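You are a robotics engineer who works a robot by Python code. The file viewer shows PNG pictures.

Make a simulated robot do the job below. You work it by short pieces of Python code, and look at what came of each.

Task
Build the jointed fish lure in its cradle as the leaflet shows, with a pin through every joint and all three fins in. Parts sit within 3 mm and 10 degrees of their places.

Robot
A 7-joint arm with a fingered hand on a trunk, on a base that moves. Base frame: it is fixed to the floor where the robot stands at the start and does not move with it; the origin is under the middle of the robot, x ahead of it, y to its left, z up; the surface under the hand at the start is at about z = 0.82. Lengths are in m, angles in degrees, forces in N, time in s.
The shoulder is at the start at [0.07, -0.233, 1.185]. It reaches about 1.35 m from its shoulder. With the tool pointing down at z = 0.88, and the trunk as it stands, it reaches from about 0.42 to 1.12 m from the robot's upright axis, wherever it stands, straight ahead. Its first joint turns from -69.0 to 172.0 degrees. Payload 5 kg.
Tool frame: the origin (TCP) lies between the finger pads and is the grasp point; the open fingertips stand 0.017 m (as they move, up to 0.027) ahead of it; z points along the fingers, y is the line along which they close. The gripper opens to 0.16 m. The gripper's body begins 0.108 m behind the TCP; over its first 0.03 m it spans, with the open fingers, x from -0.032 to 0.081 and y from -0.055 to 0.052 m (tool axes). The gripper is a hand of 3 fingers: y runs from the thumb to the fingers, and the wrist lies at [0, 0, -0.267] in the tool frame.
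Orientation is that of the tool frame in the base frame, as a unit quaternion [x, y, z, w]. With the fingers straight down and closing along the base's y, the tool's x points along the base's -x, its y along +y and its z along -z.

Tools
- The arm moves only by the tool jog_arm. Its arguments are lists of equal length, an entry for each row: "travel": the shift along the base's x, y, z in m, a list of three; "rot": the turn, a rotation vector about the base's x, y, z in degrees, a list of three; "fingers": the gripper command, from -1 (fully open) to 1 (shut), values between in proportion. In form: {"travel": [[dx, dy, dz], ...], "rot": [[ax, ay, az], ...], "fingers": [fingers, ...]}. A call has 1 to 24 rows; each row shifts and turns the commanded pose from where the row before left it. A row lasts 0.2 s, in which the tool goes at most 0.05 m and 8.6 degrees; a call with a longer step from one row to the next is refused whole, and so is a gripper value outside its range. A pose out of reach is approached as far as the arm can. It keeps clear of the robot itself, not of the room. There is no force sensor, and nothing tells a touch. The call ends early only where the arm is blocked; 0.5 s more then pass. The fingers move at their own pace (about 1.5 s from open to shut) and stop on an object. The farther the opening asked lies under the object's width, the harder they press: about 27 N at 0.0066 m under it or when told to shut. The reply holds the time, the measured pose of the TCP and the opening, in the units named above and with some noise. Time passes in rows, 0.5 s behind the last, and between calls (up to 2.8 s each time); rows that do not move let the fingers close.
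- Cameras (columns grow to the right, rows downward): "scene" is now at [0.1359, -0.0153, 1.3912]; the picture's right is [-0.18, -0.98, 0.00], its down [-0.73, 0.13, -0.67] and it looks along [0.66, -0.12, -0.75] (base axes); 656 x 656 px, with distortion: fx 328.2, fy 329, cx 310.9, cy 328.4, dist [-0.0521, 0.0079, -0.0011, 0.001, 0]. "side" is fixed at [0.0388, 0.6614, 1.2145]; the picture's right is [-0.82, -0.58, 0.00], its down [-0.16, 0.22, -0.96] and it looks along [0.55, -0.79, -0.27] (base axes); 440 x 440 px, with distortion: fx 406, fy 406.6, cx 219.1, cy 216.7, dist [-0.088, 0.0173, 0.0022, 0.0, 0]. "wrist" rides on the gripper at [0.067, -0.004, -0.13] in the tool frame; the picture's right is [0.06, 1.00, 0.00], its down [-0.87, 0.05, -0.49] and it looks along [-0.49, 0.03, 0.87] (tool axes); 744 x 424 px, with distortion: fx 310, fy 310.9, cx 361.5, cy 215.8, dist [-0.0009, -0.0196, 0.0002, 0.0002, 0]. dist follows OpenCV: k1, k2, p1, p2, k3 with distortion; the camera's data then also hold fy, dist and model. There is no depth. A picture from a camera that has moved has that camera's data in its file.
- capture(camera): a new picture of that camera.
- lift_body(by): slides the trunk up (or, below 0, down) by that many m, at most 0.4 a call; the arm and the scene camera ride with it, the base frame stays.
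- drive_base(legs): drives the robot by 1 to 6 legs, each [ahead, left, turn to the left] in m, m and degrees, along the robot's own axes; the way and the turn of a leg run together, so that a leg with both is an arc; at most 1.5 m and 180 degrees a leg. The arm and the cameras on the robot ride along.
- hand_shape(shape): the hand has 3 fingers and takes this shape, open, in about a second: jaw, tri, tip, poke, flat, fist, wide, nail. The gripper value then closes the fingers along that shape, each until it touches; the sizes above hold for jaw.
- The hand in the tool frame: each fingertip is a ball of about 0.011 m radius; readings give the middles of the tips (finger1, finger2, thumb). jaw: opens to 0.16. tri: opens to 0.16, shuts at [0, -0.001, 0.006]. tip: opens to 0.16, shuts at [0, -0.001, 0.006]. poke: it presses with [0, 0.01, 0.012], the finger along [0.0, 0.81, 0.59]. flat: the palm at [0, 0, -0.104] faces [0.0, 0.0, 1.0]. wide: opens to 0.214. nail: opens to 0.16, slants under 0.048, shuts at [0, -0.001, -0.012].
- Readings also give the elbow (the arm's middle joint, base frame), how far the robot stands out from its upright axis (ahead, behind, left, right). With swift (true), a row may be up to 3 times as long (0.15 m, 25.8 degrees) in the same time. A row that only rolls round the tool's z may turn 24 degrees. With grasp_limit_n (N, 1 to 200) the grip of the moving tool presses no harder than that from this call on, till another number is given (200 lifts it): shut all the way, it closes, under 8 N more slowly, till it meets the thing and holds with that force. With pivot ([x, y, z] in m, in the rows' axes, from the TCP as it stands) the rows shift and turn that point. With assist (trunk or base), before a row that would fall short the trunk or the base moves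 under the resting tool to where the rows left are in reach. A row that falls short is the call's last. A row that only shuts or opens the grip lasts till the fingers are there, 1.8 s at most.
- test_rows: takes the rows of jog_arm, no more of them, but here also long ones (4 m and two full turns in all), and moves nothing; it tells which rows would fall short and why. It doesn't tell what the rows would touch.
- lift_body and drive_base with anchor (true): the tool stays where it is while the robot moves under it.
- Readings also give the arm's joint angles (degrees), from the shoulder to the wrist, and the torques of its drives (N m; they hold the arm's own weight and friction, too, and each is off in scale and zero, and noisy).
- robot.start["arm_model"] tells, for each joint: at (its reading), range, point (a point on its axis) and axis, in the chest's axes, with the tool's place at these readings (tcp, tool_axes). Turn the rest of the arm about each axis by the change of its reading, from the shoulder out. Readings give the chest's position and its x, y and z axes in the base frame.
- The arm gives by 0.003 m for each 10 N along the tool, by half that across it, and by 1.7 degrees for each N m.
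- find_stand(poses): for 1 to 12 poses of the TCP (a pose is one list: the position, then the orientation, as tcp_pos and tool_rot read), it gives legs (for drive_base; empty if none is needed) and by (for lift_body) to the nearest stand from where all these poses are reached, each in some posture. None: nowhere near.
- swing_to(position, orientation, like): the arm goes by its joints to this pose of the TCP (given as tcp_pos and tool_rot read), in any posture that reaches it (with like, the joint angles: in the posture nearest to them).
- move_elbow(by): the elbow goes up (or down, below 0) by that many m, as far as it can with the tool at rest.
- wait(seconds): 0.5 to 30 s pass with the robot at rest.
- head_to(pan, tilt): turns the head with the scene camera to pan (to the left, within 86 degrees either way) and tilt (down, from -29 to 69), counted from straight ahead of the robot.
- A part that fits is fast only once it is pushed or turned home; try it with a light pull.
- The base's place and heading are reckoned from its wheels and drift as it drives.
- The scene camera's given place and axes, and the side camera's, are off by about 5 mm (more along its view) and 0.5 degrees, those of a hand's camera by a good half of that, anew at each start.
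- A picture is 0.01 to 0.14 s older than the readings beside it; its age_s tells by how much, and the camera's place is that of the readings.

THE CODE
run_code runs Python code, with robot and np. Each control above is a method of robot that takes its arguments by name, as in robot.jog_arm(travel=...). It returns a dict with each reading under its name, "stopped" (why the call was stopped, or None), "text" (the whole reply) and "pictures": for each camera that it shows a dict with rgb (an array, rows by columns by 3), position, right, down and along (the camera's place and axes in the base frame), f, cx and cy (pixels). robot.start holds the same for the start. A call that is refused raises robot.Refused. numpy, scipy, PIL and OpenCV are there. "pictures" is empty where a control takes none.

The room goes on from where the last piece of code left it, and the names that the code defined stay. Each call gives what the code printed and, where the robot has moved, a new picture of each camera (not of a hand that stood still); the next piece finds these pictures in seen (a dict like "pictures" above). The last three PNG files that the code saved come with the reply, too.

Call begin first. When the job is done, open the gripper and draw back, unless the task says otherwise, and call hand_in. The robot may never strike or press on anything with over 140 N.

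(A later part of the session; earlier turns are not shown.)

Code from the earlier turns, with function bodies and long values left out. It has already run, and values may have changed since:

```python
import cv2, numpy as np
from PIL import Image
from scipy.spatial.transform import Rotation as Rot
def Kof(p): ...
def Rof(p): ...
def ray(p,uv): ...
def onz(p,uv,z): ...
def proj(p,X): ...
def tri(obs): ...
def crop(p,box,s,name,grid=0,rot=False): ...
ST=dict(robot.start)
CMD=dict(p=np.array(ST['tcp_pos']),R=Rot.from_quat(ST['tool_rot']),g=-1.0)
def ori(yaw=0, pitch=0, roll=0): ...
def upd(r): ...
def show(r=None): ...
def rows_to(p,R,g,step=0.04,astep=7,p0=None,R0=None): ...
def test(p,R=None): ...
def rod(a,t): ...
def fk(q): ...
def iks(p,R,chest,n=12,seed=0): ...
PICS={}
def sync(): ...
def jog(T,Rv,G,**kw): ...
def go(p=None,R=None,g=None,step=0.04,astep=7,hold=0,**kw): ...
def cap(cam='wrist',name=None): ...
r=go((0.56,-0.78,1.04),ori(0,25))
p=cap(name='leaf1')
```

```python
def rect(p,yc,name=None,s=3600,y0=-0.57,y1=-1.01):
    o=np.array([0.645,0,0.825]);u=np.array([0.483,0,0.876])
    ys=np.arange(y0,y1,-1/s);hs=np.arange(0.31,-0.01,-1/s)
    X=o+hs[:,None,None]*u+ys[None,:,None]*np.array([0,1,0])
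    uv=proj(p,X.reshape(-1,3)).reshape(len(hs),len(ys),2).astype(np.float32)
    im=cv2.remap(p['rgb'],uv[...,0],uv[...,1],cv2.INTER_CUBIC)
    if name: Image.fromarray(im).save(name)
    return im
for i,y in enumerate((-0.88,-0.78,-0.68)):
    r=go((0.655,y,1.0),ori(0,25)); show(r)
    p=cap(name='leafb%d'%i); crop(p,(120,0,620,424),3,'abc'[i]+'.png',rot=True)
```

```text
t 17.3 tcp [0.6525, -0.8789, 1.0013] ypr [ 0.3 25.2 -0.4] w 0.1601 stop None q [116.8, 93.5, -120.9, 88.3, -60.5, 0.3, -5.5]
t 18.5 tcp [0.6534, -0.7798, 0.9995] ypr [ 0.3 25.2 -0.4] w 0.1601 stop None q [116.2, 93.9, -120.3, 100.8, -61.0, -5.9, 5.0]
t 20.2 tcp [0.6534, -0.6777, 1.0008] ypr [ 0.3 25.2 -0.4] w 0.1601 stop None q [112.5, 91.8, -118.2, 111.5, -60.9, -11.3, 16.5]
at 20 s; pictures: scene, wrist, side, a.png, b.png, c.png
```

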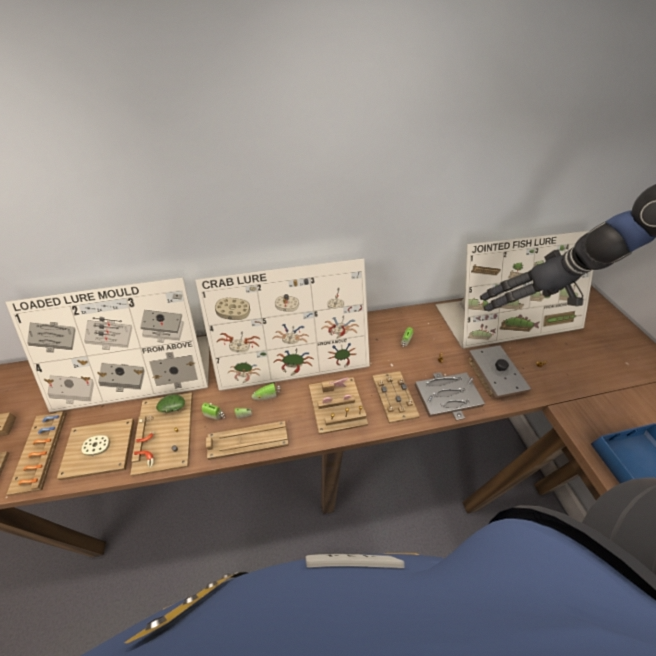

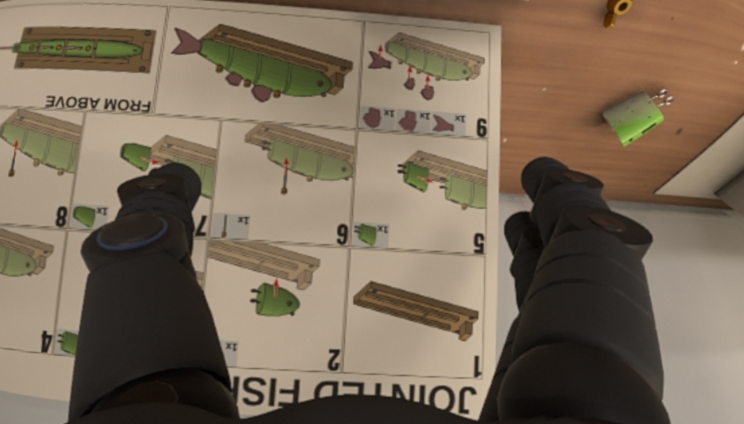

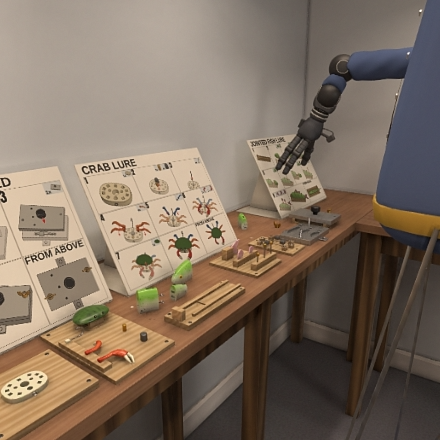

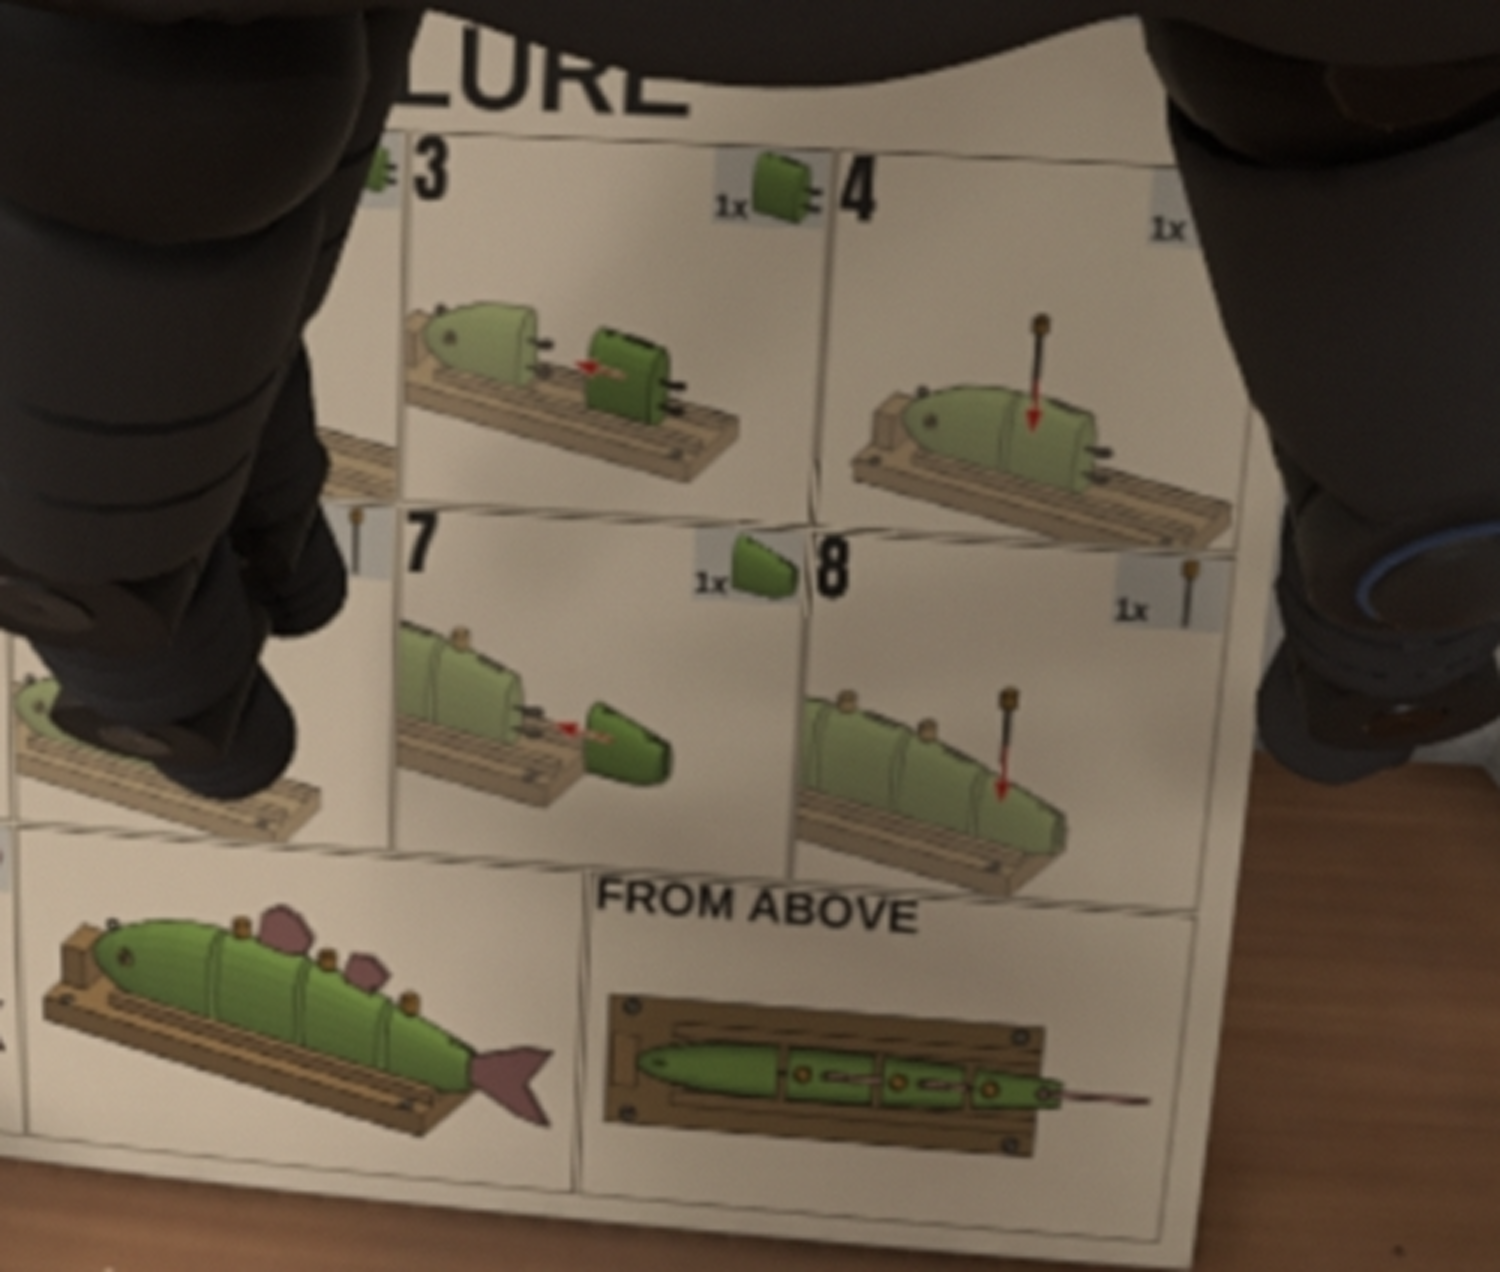

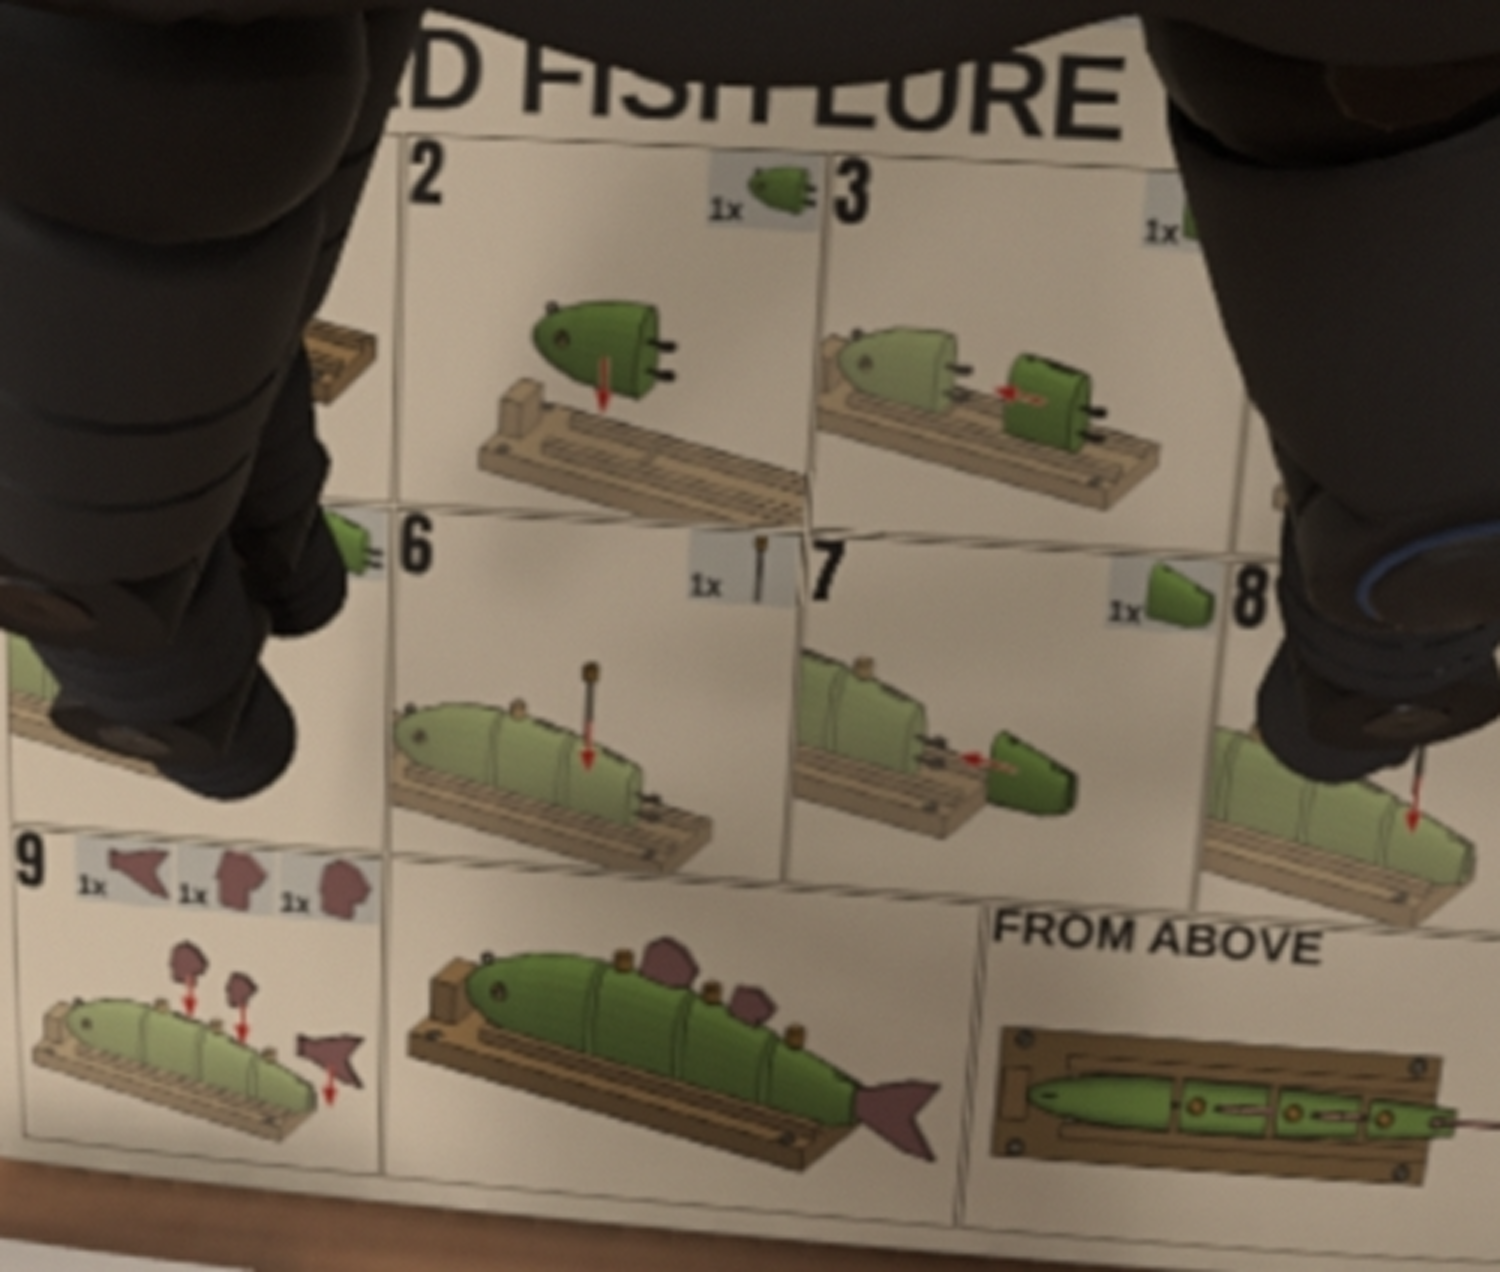

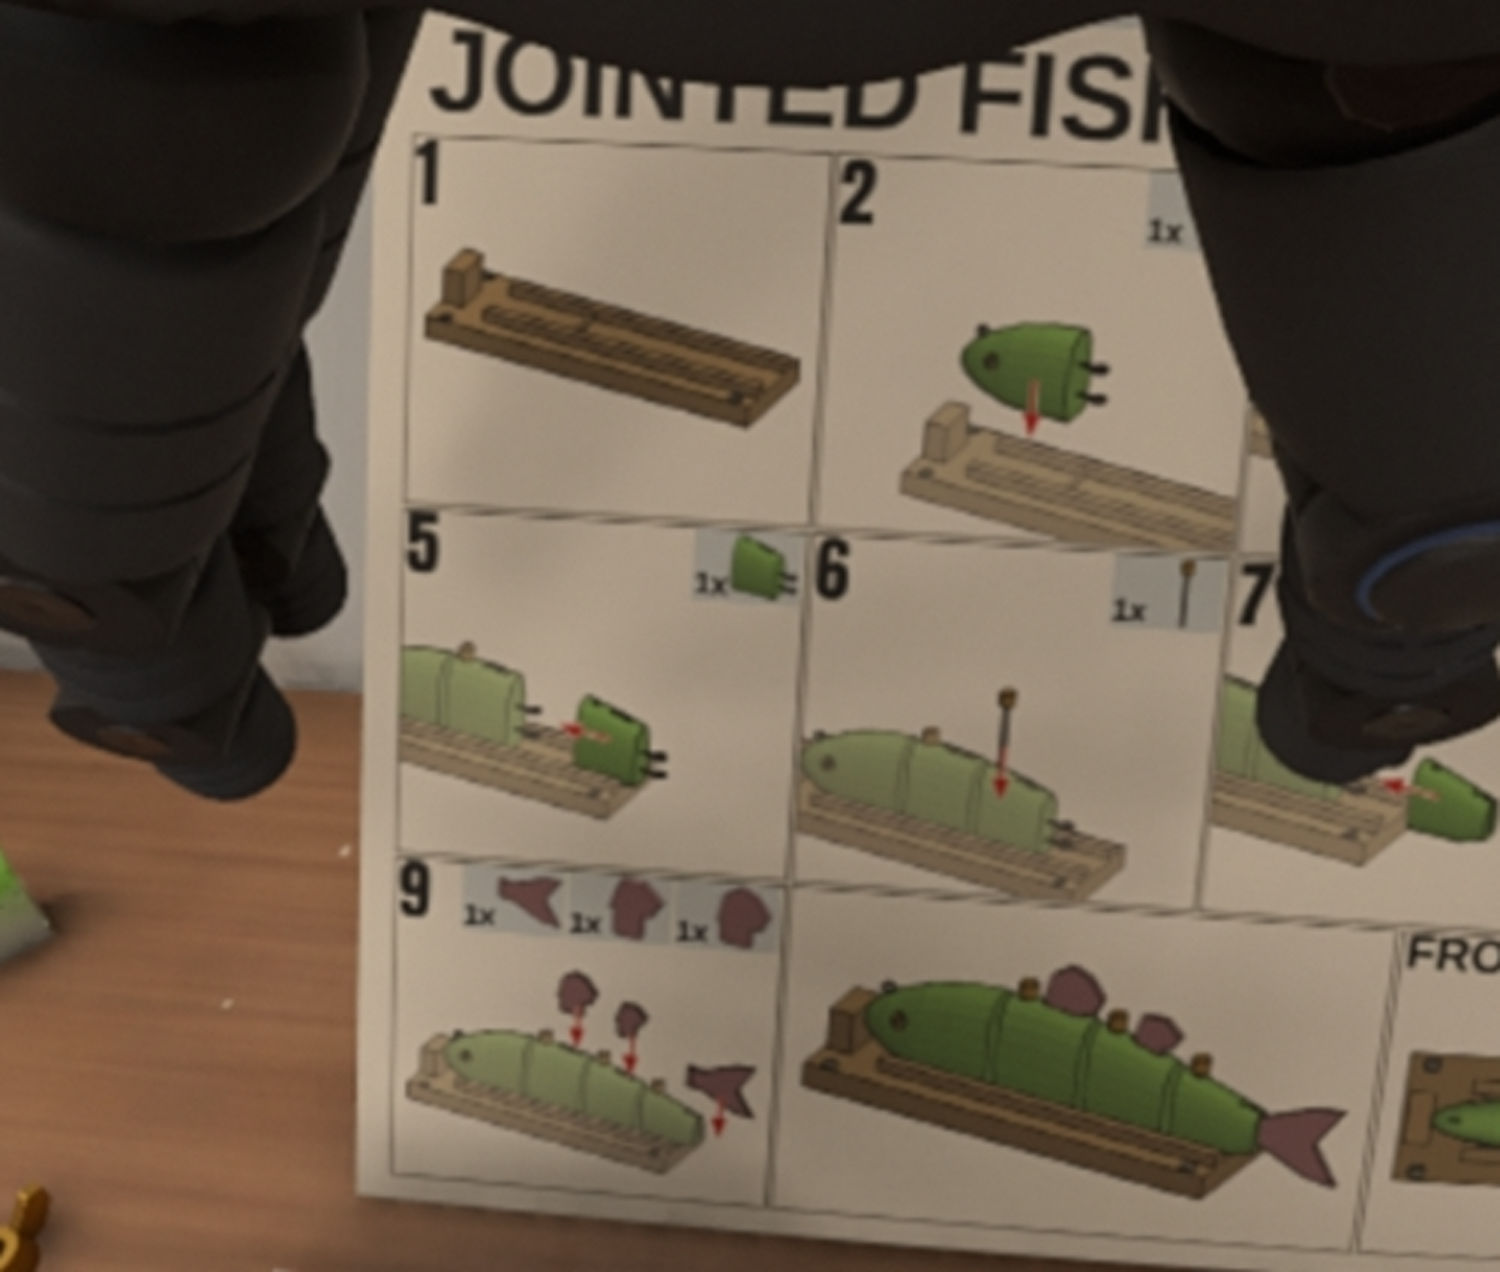

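```python
ims=[]
for i,y in enumerate((-0.68,-0.78,-0.88)):
    r=go((0.648,y,0.935),ori(0,25)); show(r)
    ps=[cap(name='leafc%d'%i) for k in range(4)]
    im=np.mean([q['rgb'] for q in ps],0); im=np.clip(im*1.35,0,255).astype(np.uint8)
    crop(im,(200,40,540,250),4,'abc'[i]+'.png',rot=True)
r=go((0.6,-0.78,1.03),ori(0,25)); show(r)
```

```text
t 21.5 tcp [0.6449, -0.6791, 0.9354] ypr [ 0.3 25.2 -0.3] w 0.1601 stop None q [106.4, 91.4, -121.0, 110.4, -51.9, -13.2, 14.1]
t 22.6 tcp [0.6417, -0.7801, 0.9351] ypr [ 0.4 25.3 -0.1] w 0.1601 stop None q [104.0, 93.5, -117.4, 100.2, -51.5, -5.9, 4.0]
t 23.7 tcp [0.6421, -0.8794, 0.9369] ypr [ 0.4 25.3 -0.3] w 0.1601 stop None q [101.2, 92.9, -114.6, 88.0, -51.2, 1.5, -4.8]
t 25.0 tcp [0.5975, -0.7777, 1.0291] ypr [ 0.1 25.4 -0.2] w 0.1601 stop None q [106.5, 99.6, -105.2, 106.5, -66.6, -5.7, 5.3]
at 25 s; pictures: scene, wrist, side, a.png, b.png, c.png
```

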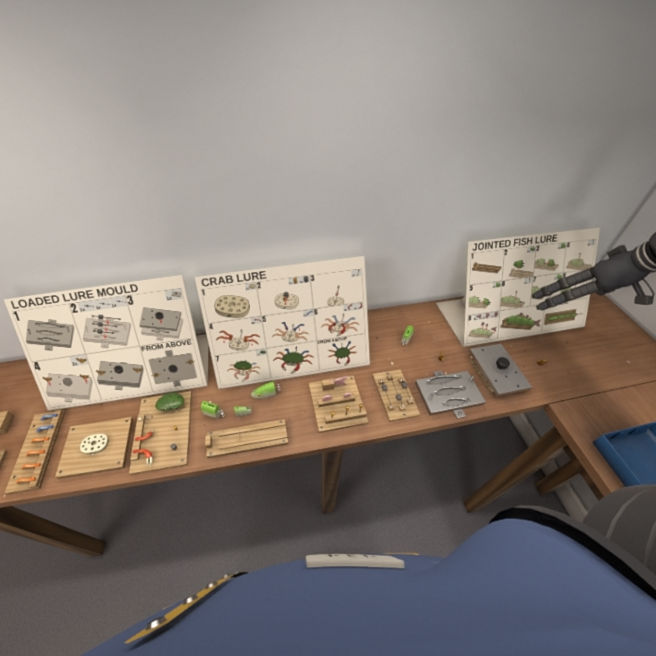

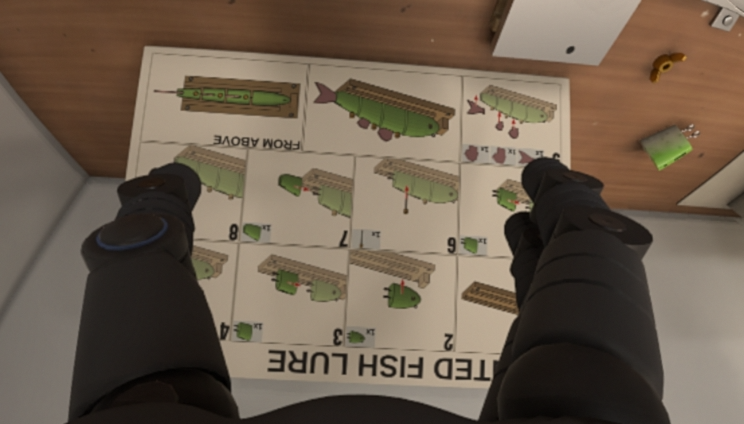

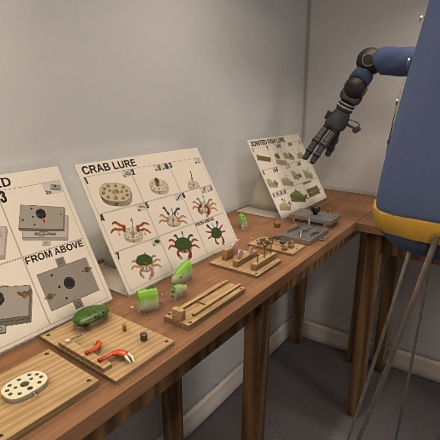

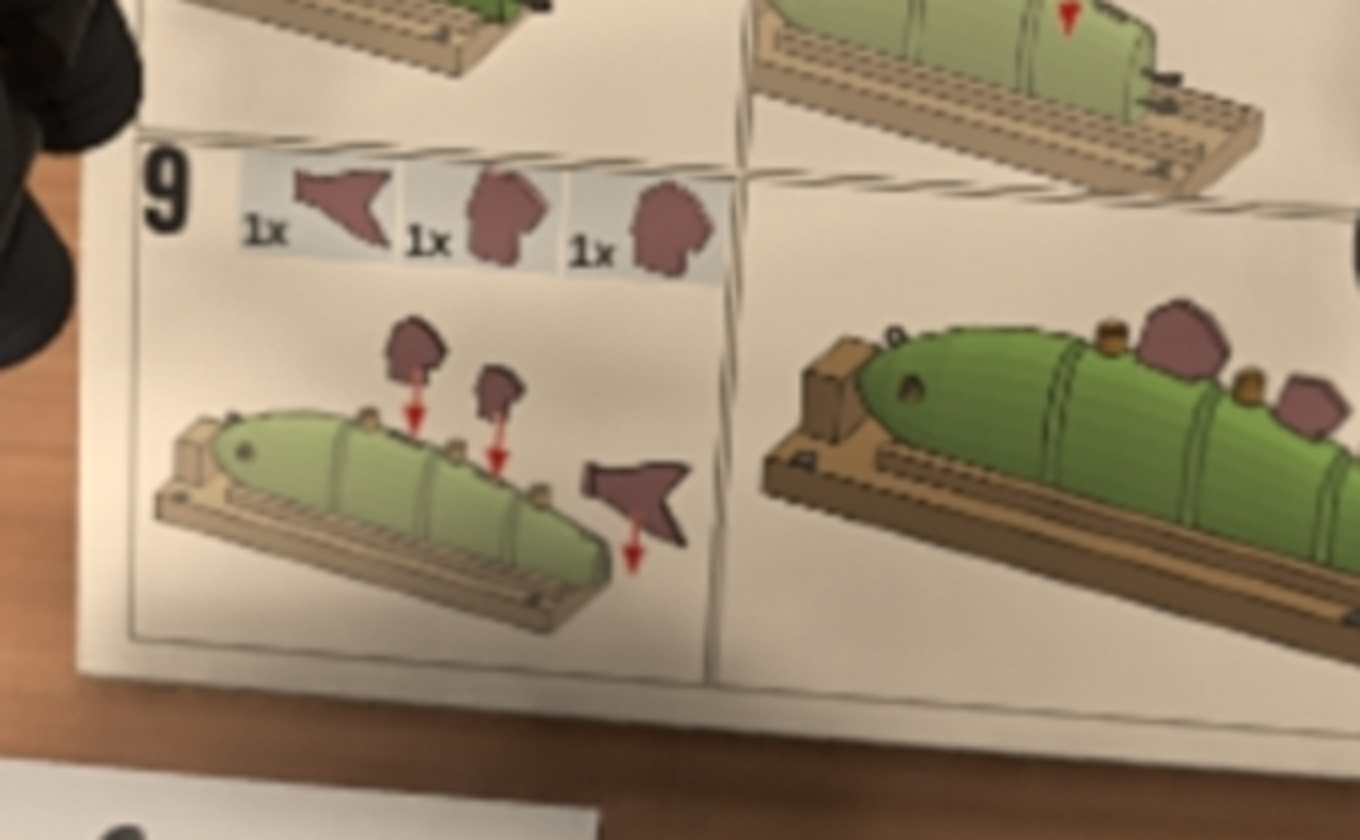

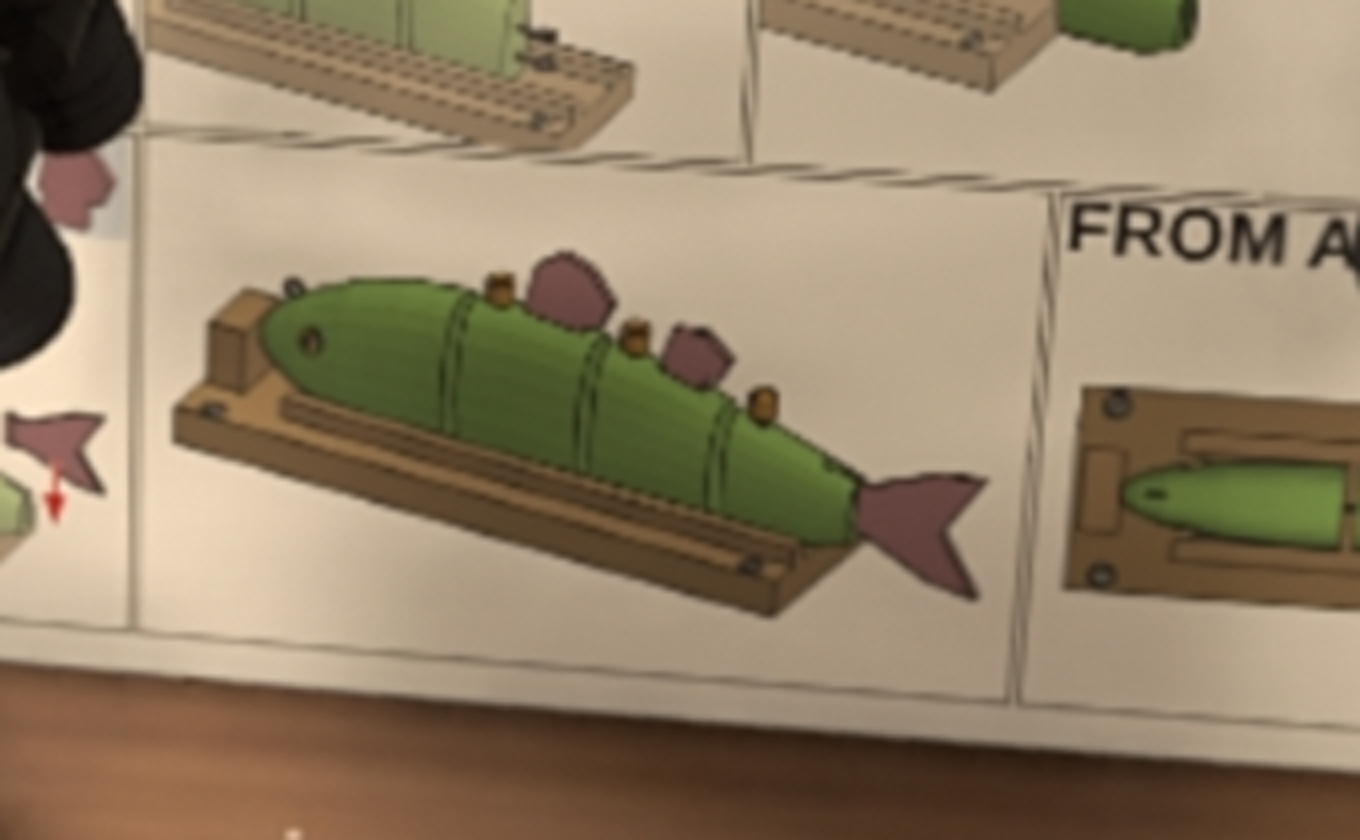

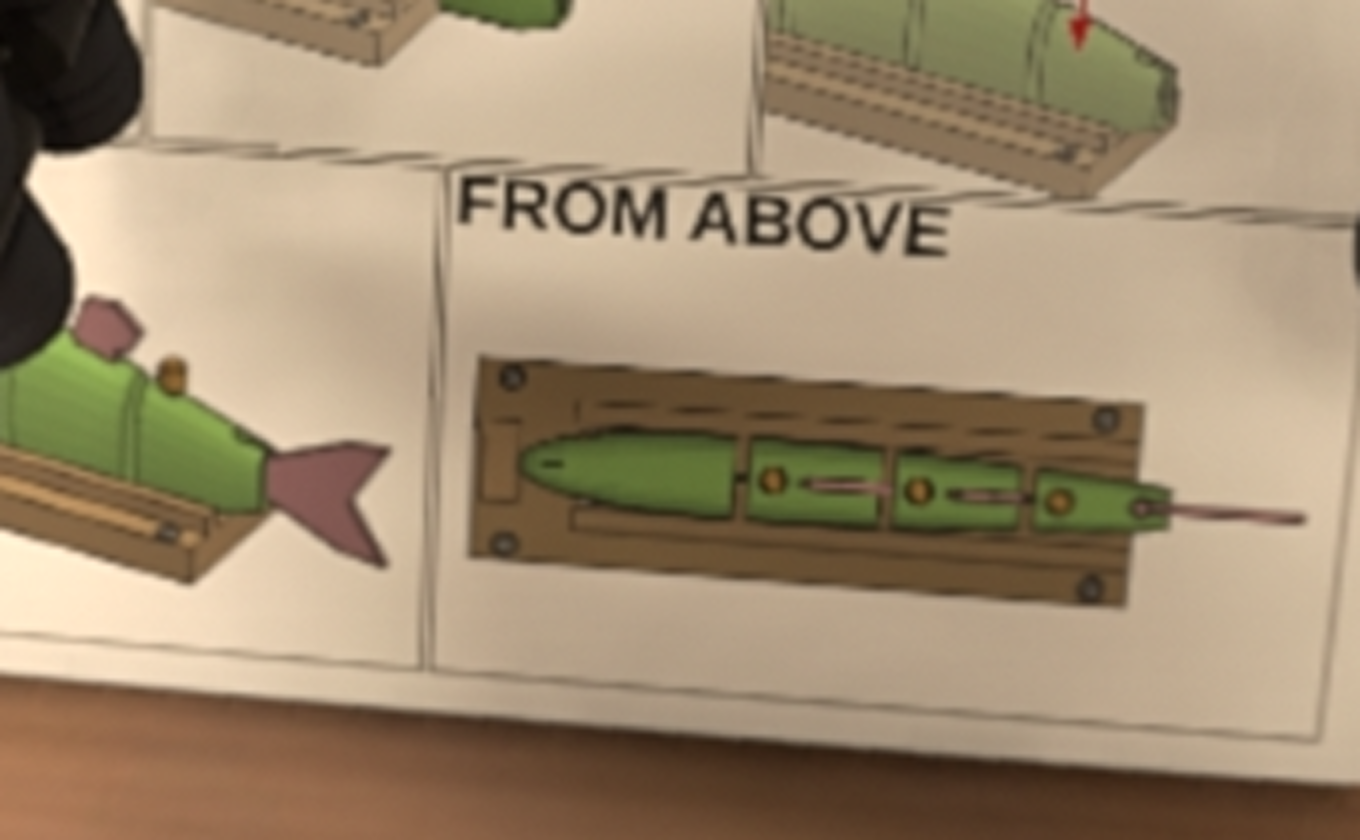

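```python
r=go((0.62,-0.5,1.05),ori(0,0)); show(r)
r=go((0.68,-0.44,0.93),ori(0,0)); show(r)
p=cap(name='s3a'); crop(p,(220,40,500,280),4,'a.png',rot=True)
r=go((0.56,-0.40,1.0),ori(0,0)); show(r); cap(name='s3b')
r=go((0.54,-0.17,0.98),ori(0,0)); show(r); cap(name='tr0')
r=go((0.54,-0.17,0.93),ori(0,0)); show(r)
p=cap(name='tr1'); crop(p,(190,20,530,300),4,'b.png',rot=True)
```

```text
t 27.0 tcp [0.6157, -0.4991, 1.0518] ypr [ 0.   0.2 -0.1] w 0.1601 stop None q [114.3, 70.9, -116.1, 117.0, -83.7, 4.9, 44.7]
t 28.3 tcp [0.6746, -0.4402, 0.9315] ypr [0.1 0.3 0.1] w 0.1601 stop None q [105.0, 60.0, -121.8, 110.2, -69.7, 0.1, 48.2]
t 29.6 tcp [0.5563, -0.3968, 1.0007] ypr [-0.1  0.7  0. ] w 0.1601 stop None q [110.8, 66.4, -118.7, 129.4, -77.3, -0.5, 61.0]
t 31.2 tcp [0.5388, -0.168, 0.981] ypr [ 0.   0.2 -0.1] w 0.1601 stop None q [104.2, 39.7, -114.3, 133.9, -71.9, -2.9, 91.5]
t 32.0 tcp [0.5367, -0.1673, 0.9305] ypr [-0.  -0.1 -0.1] w 0.1601 stop None q [99.6, 39.1, -116.6, 131.7, -69.8, -8.0, 89.5]
at 32 s; pictures: scene, wrist, side, a.png, b.png
```

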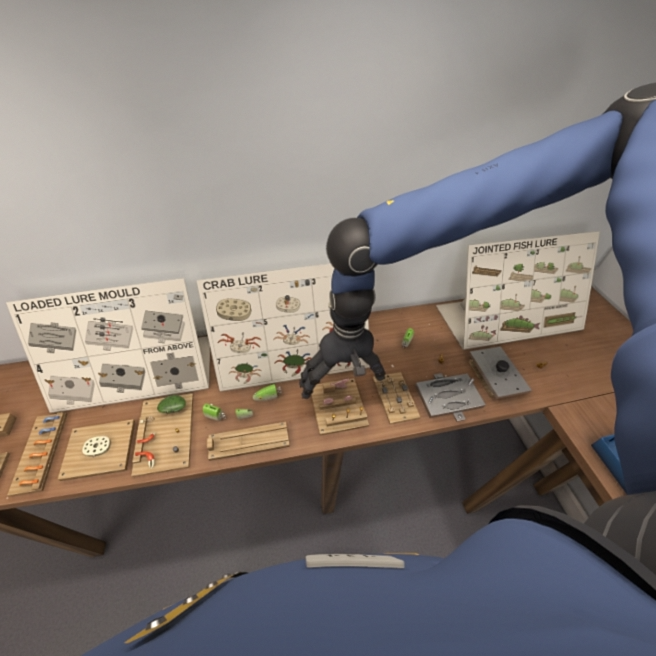

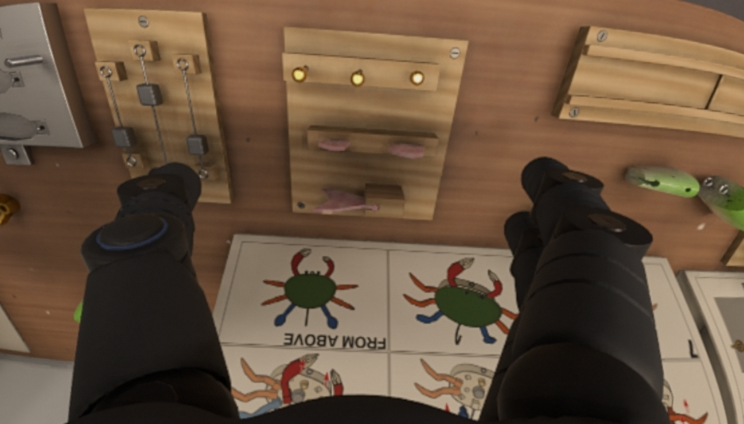

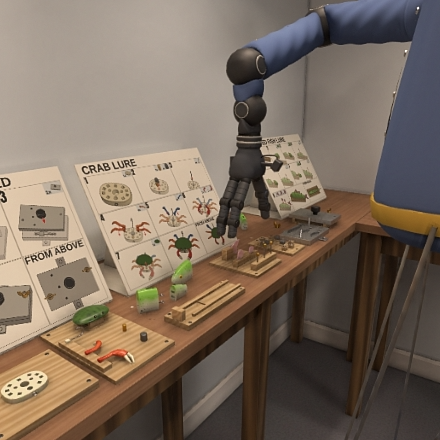

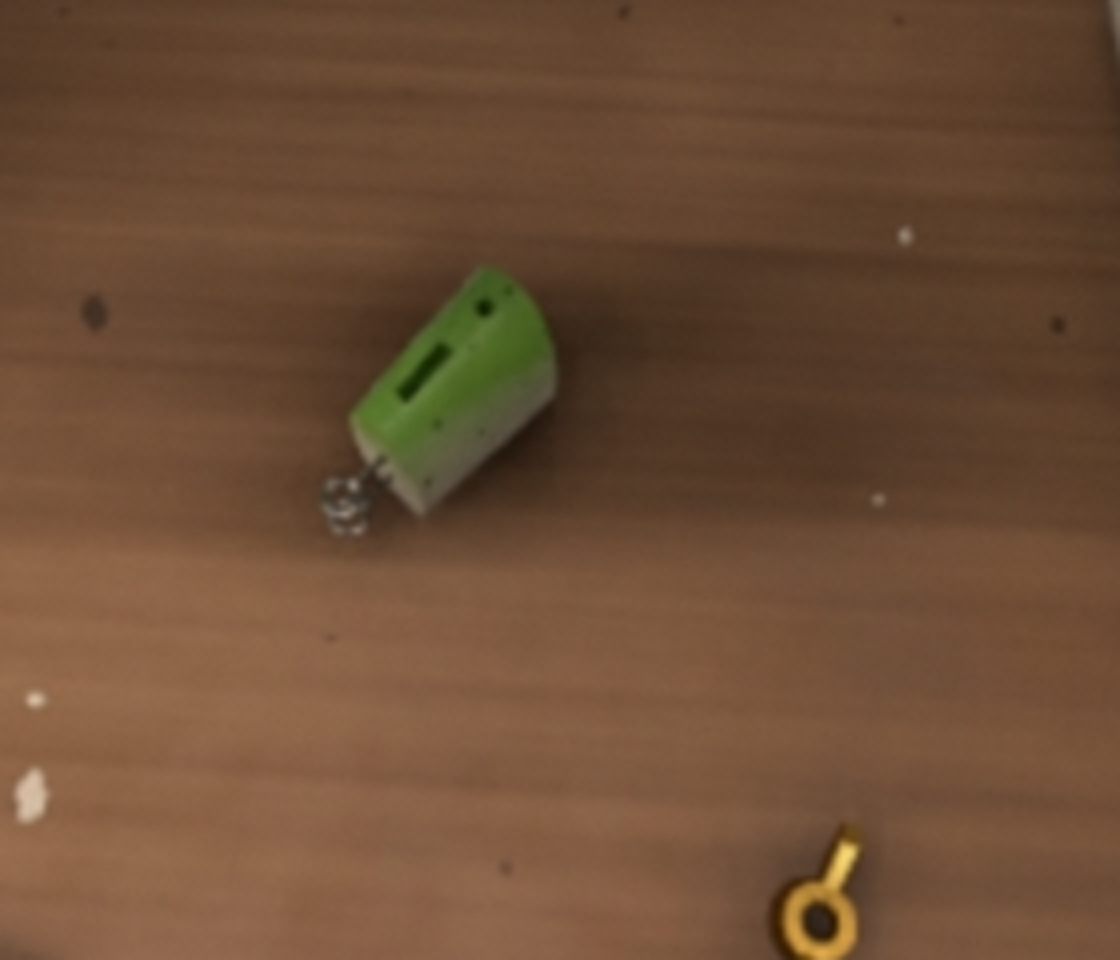

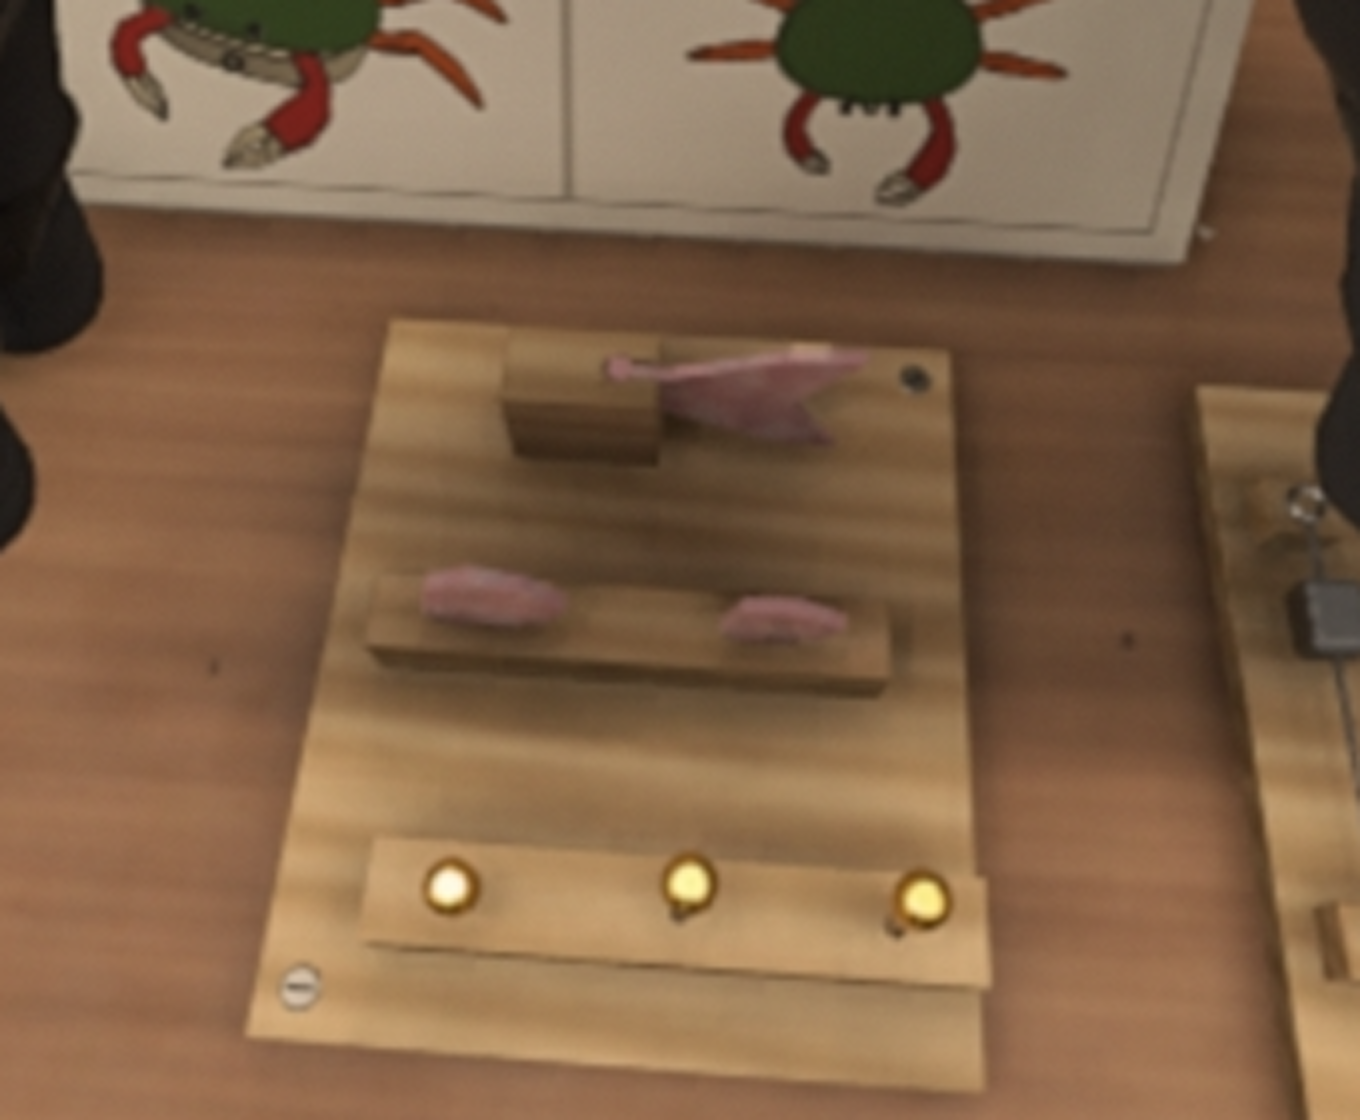

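```python
def shot(name,p,R,n=2):
    r=go(p,R,hold=1)
    ps=[cap() for k in range(n)]
    q=ps[-1]; q['rgb']=np.round(np.mean([a['rgb'] for a in ps],0)).astype(np.uint8); PICS[name]=q
    return r
L=[('c0',(0.50,-0.17,0.94),ori(0,20)),('c1',(0.48,-0.17,0.92),ori(0,40)),('c2',(0.50,-0.12,0.95),ori(-35,15)),('c3',(0.52,-0.2,0.95),ori(45,10)),('c4',(0.52,-0.18,0.95),ori(90,0)),('c5',(0.50,-0.06,0.95),ori(90,0)),('c6',(0.50,0.04,0.94),ori(90,0)),('c7',(0.50,0.12,0.94),ori(90,-12))]
for n,p,R in L:
    t=test(p,R)
    if not t.startswith('every'): print(n,t); continue
    r=shot(n,p,R); show(r)
crop(PICS['c1'],(190,20,530,300),4,'a.png',rot=True)
crop(PICS['c6'],(190,0,530,300),4,'b.png',rot=True)
```

```text
c0 would fall short: row 1 (row 1: joint 3, 4 at its end (1 is at the shoulder); short by 0.008 m and 3.0 degrees; the last pose is in reach with the trunk moved by 0.05 m; with assist the robot looks for a place from which the rows are in reach)
fingertips at the last pose, as now bent (base frame): [[0.486, -0.079, 0.931], [0.514, -0.079, 0.941], [0.5, -0.261, 0.937]]
c1 would fall short: row 1 (row 1: joint 3, 4 at its end (1 is at the shoulder); short by 0.032 m and 20.0 degrees; the last pose is in reach with the trunk moved by 0.1 m; with assist the robot looks for a place from which the rows are in reach)
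fingertips at the last pose, as now bent (base frame): [[0.47, -0.079, 0.907], [0.493, -0.079, 0.927], [0.481, -0.261, 0.918]]
t 33.9 tcp [0.4979, -0.1183, 0.9515] ypr [-34.8  15.   -0.1] w 0.1601 stop None q [106.6, 18.3, -123.5, 140.6, -73.4, -17.6, 152.9]
t 36.7 tcp [0.5183, -0.1996, 0.9514] ypr [45.2 10.2  0.2] w 0.1601 stop None q [107.0, 48.4, -124.0, 139.7, -59.7, -14.9, 39.4]
t 38.7 tcp [0.5208, -0.1779, 0.953] ypr [90.2  0.2 -0.2] w 0.1601 stop None q [108.4, 38.4, -123.7, 135.7, -64.4, -5.4, 1.8]
t 40.0 tcp [0.4963, -0.0558, 0.9524] ypr [90.   0.2 -0.2] w 0.1601 stop None q [105.1, 23.2, -118.9, 134.2, -64.1, -5.6, 16.3]
t 41.3 tcp [0.4964, 0.0404, 0.9439] ypr [90.   0.2 -0.2] w 0.1601 stop None q [102.7, 12.4, -115.3, 128.1, -64.7, -3.9, 22.1]
t 42.6 tcp [0.4995, 0.1204, 0.9445] ypr [ 90.  -11.7  -0.2] w 0.1601 stop None q [102.3, -3.3, -113.0, 115.8, -74.2, 6.1, 26.3]
Traceback (most recent call last):
  File "code12", line 12, in <module>
    crop(PICS['c1'],(190,20,530,300),4,'a.png',rot=True)
         ~~~~^^^^^^
KeyError: 'c1'
at 43 s; pictures: scene, wrist, side
```

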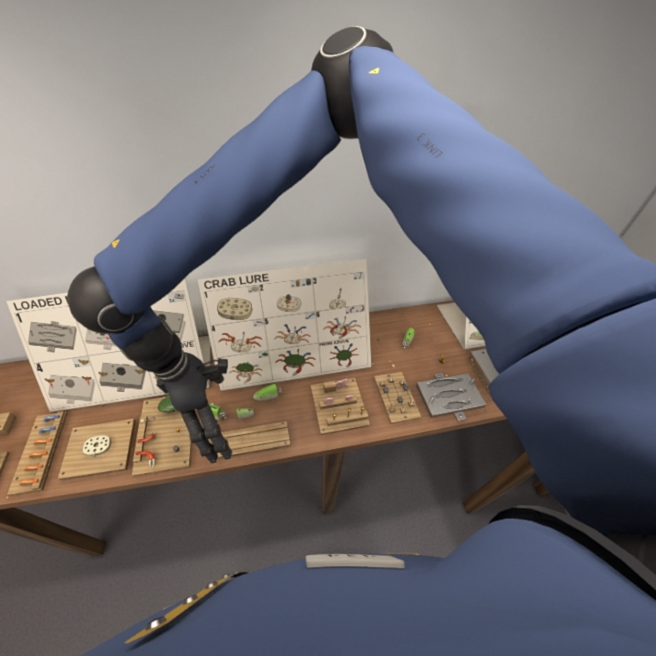

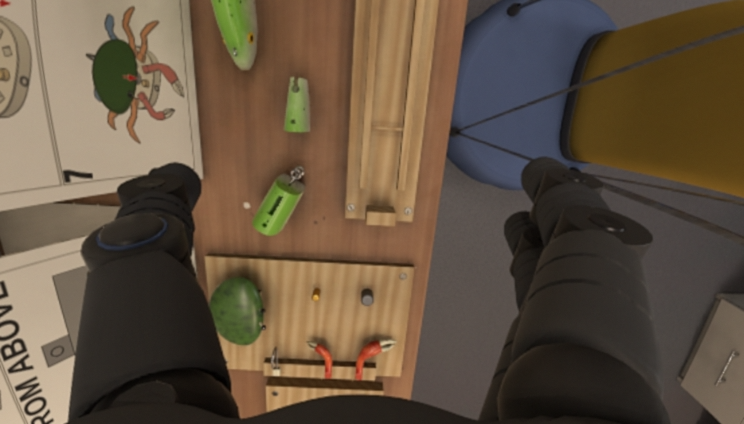

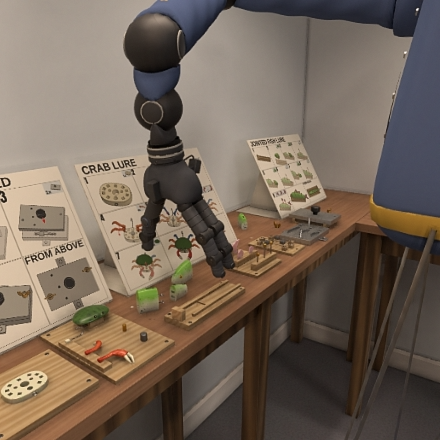

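```python
go((0.5,0.08,0.98),ori(90,0))
r=upd(robot.lift_body(by=0.13,anchor=True)); show(r); sync()
r=go((0.5,0.08,0.97),ori(90,0)); show(r)
L=[('d0',(0.52,0.08,0.94),ori(90,20)),('d1',(0.52,0.08,0.94),ori(135,10)),('d2',(0.52,0.08,0.94),ori(45,10)),('d3',(0.54,0.08,0.92),ori(0,0)),('d4',(0.50,0.08,0.92),ori(0,30)),('d5',(0.47,0.08,0.92),ori(0,0)),('d6',(0.50,0.02,0.93),ori(-40,15)),
('c0',(0.50,-0.17,0.94),ori(0,20)),('c1',(0.50,-0.17,0.92),ori(0,40))]
for n,p,R in L:
    t=test(p,R)
    if not t.startswith('every'): print(n,t); continue
    r=shot(n,p,R); show(r)
crop(PICS['c1'],(190,20,530,300),4,'a.png',rot=True)
crop(PICS['d4'],(170,0,570,300),4,'b.png',rot=True)
crop(PICS['d3'],(170,0,570,300),4,'c.png',rot=True)
```

```text
t 46.0 tcp [0.4993, 0.0804, 0.9813] ypr [90.1  0.2  0.2] w 0.1601 stop None q [96.5, 6.0, -121.2, 120.3, -60.0, -9.2, 20.0]
t 46.7 tcp [0.4992, 0.0809, 0.9713] ypr [90.1  0.2  0.2] w 0.1601 stop None q [95.6, 5.8, -121.8, 119.6, -59.7, -10.0, 19.5]
t 48.0 tcp [0.5186, 0.0819, 0.9406] ypr [90.2 19.7 -0.2] w 0.1601 stop None q [89.8, 21.0, -122.5, 121.7, -41.0, -18.2, 0.1]
t 50.2 tcp [0.5202, 0.0803, 0.9414] ypr [134.8  10.3  -0. ] w 0.1601 stop None q [96.3, 10.4, -126.3, 115.7, -46.9, -3.2, -35.2]
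t 53.4 tcp [0.5192, 0.0803, 0.9409] ypr [44.7  9.9  0. ] w 0.1601 stop None q [89.5, 11.4, -120.1, 121.1, -58.6, -24.4, 59.6]
t 55.4 tcp [0.5399, 0.0803, 0.9203] ypr [-0.1 -0.   0. ] w 0.1601 stop None q [86.6, 10.0, -115.2, 112.4, -67.2, -12.8, 100.6]
t 57.2 tcp [0.5013, 0.08, 0.9204] ypr [-0.1 30.1 -0.1] w 0.1601 stop None q [87.8, -9.3, -130.7, 123.2, -80.9, -45.0, 140.8]
t 59.2 tcp [0.4709, 0.0814, 0.9201] ypr [ 0.  -0.   0.1] w 0.1601 stop None q [88.8, 5.8, -121.1, 118.9, -62.7, -15.9, 109.7]
t 61.4 tcp [0.5015, 0.0196, 0.929] ypr [-39.9  14.8  -0.4] w 0.1601 stop None q [90.8, 2.0, -124.7, 121.2, -73.8, -22.2, 159.4]
t 63.4 tcp [0.5006, -0.1714, 0.9402] ypr [ 0.  20.4 -0.1] w 0.1601 stop None q [94.8, 27.7, -138.6, 136.8, -55.5, -48.6, 99.6]
c1 would fall short: row 1 (row 1: joint 3, 5 at its end (1 is at the shoulder); short by 0.003 m and 3.0 degrees; another posture of the arm reaches the last pose; with assist the robot looks for a place from which the rows are in reach)
fingertips at the last pose, as now bent (base frame): [[0.493, -0.08, 0.906], [0.516, -0.08, 0.925], [0.503, -0.262, 0.917]]
Traceback (most recent call last):
  File "code13", line 11, in <module>
    crop(PICS['c1'],(190,20,530,300),4,'a.png',rot=True)
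         ~~~~^^^^^^
KeyError: 'c1'
at 63 s; pictures: scene, wrist, side
```

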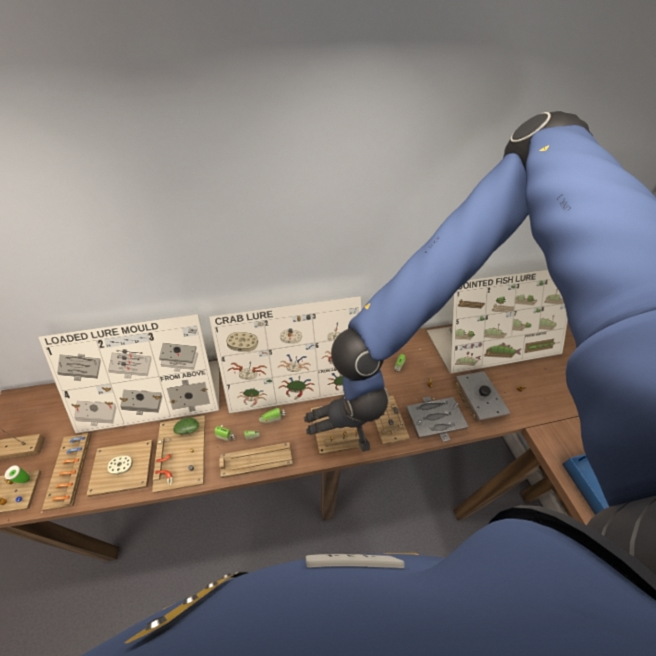

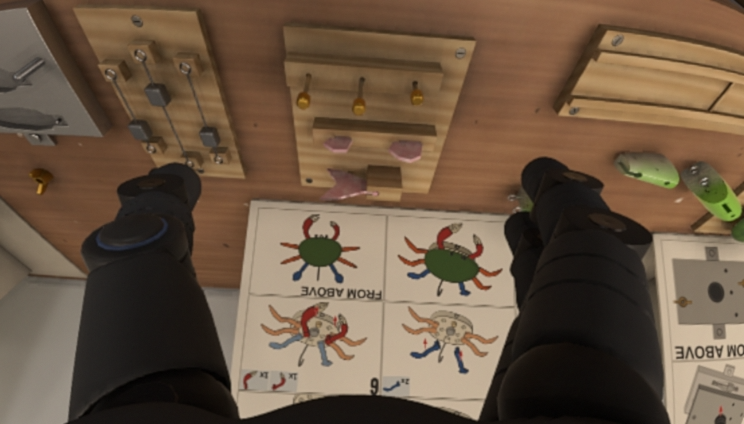

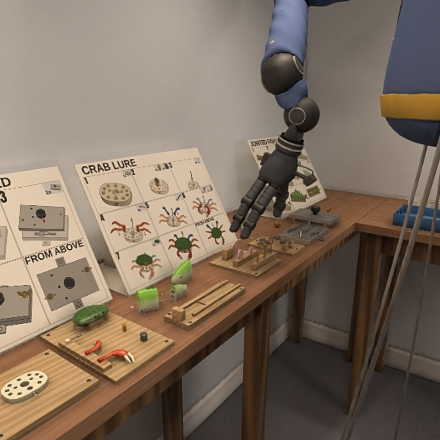

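```python
p,R=(0.515,-0.17,0.91),ori(0,33)
t=test(p,R);print(t)
if t.startswith('every'):
    r=shot('c1',p,R); show(r)
    crop(PICS['c1'],(230,20,500,260),5,'a.png',rot=True)
crop(PICS['d4'],(170,0,570,260),4,'b.png',rot=True)
crop(PICS['d3'],(170,0,570,260),4,'c.png',rot=True)
```

```text
every row is in reach
fingertips at the last pose, as now bent (base frame): [[0.506, -0.08, 0.897], [0.531, -0.08, 0.913], [0.518, -0.262, 0.907]]
t 65.0 tcp [0.5152, -0.1699, 0.9126] ypr [-0.  33.   0.1] w 0.1601 stop None q [84.0, 27.3, -136.1, 134.3, -65.5, -68.8, 106.5]
at 65 s; pictures: scene, wrist, side, a.png, b.png, c.png
```

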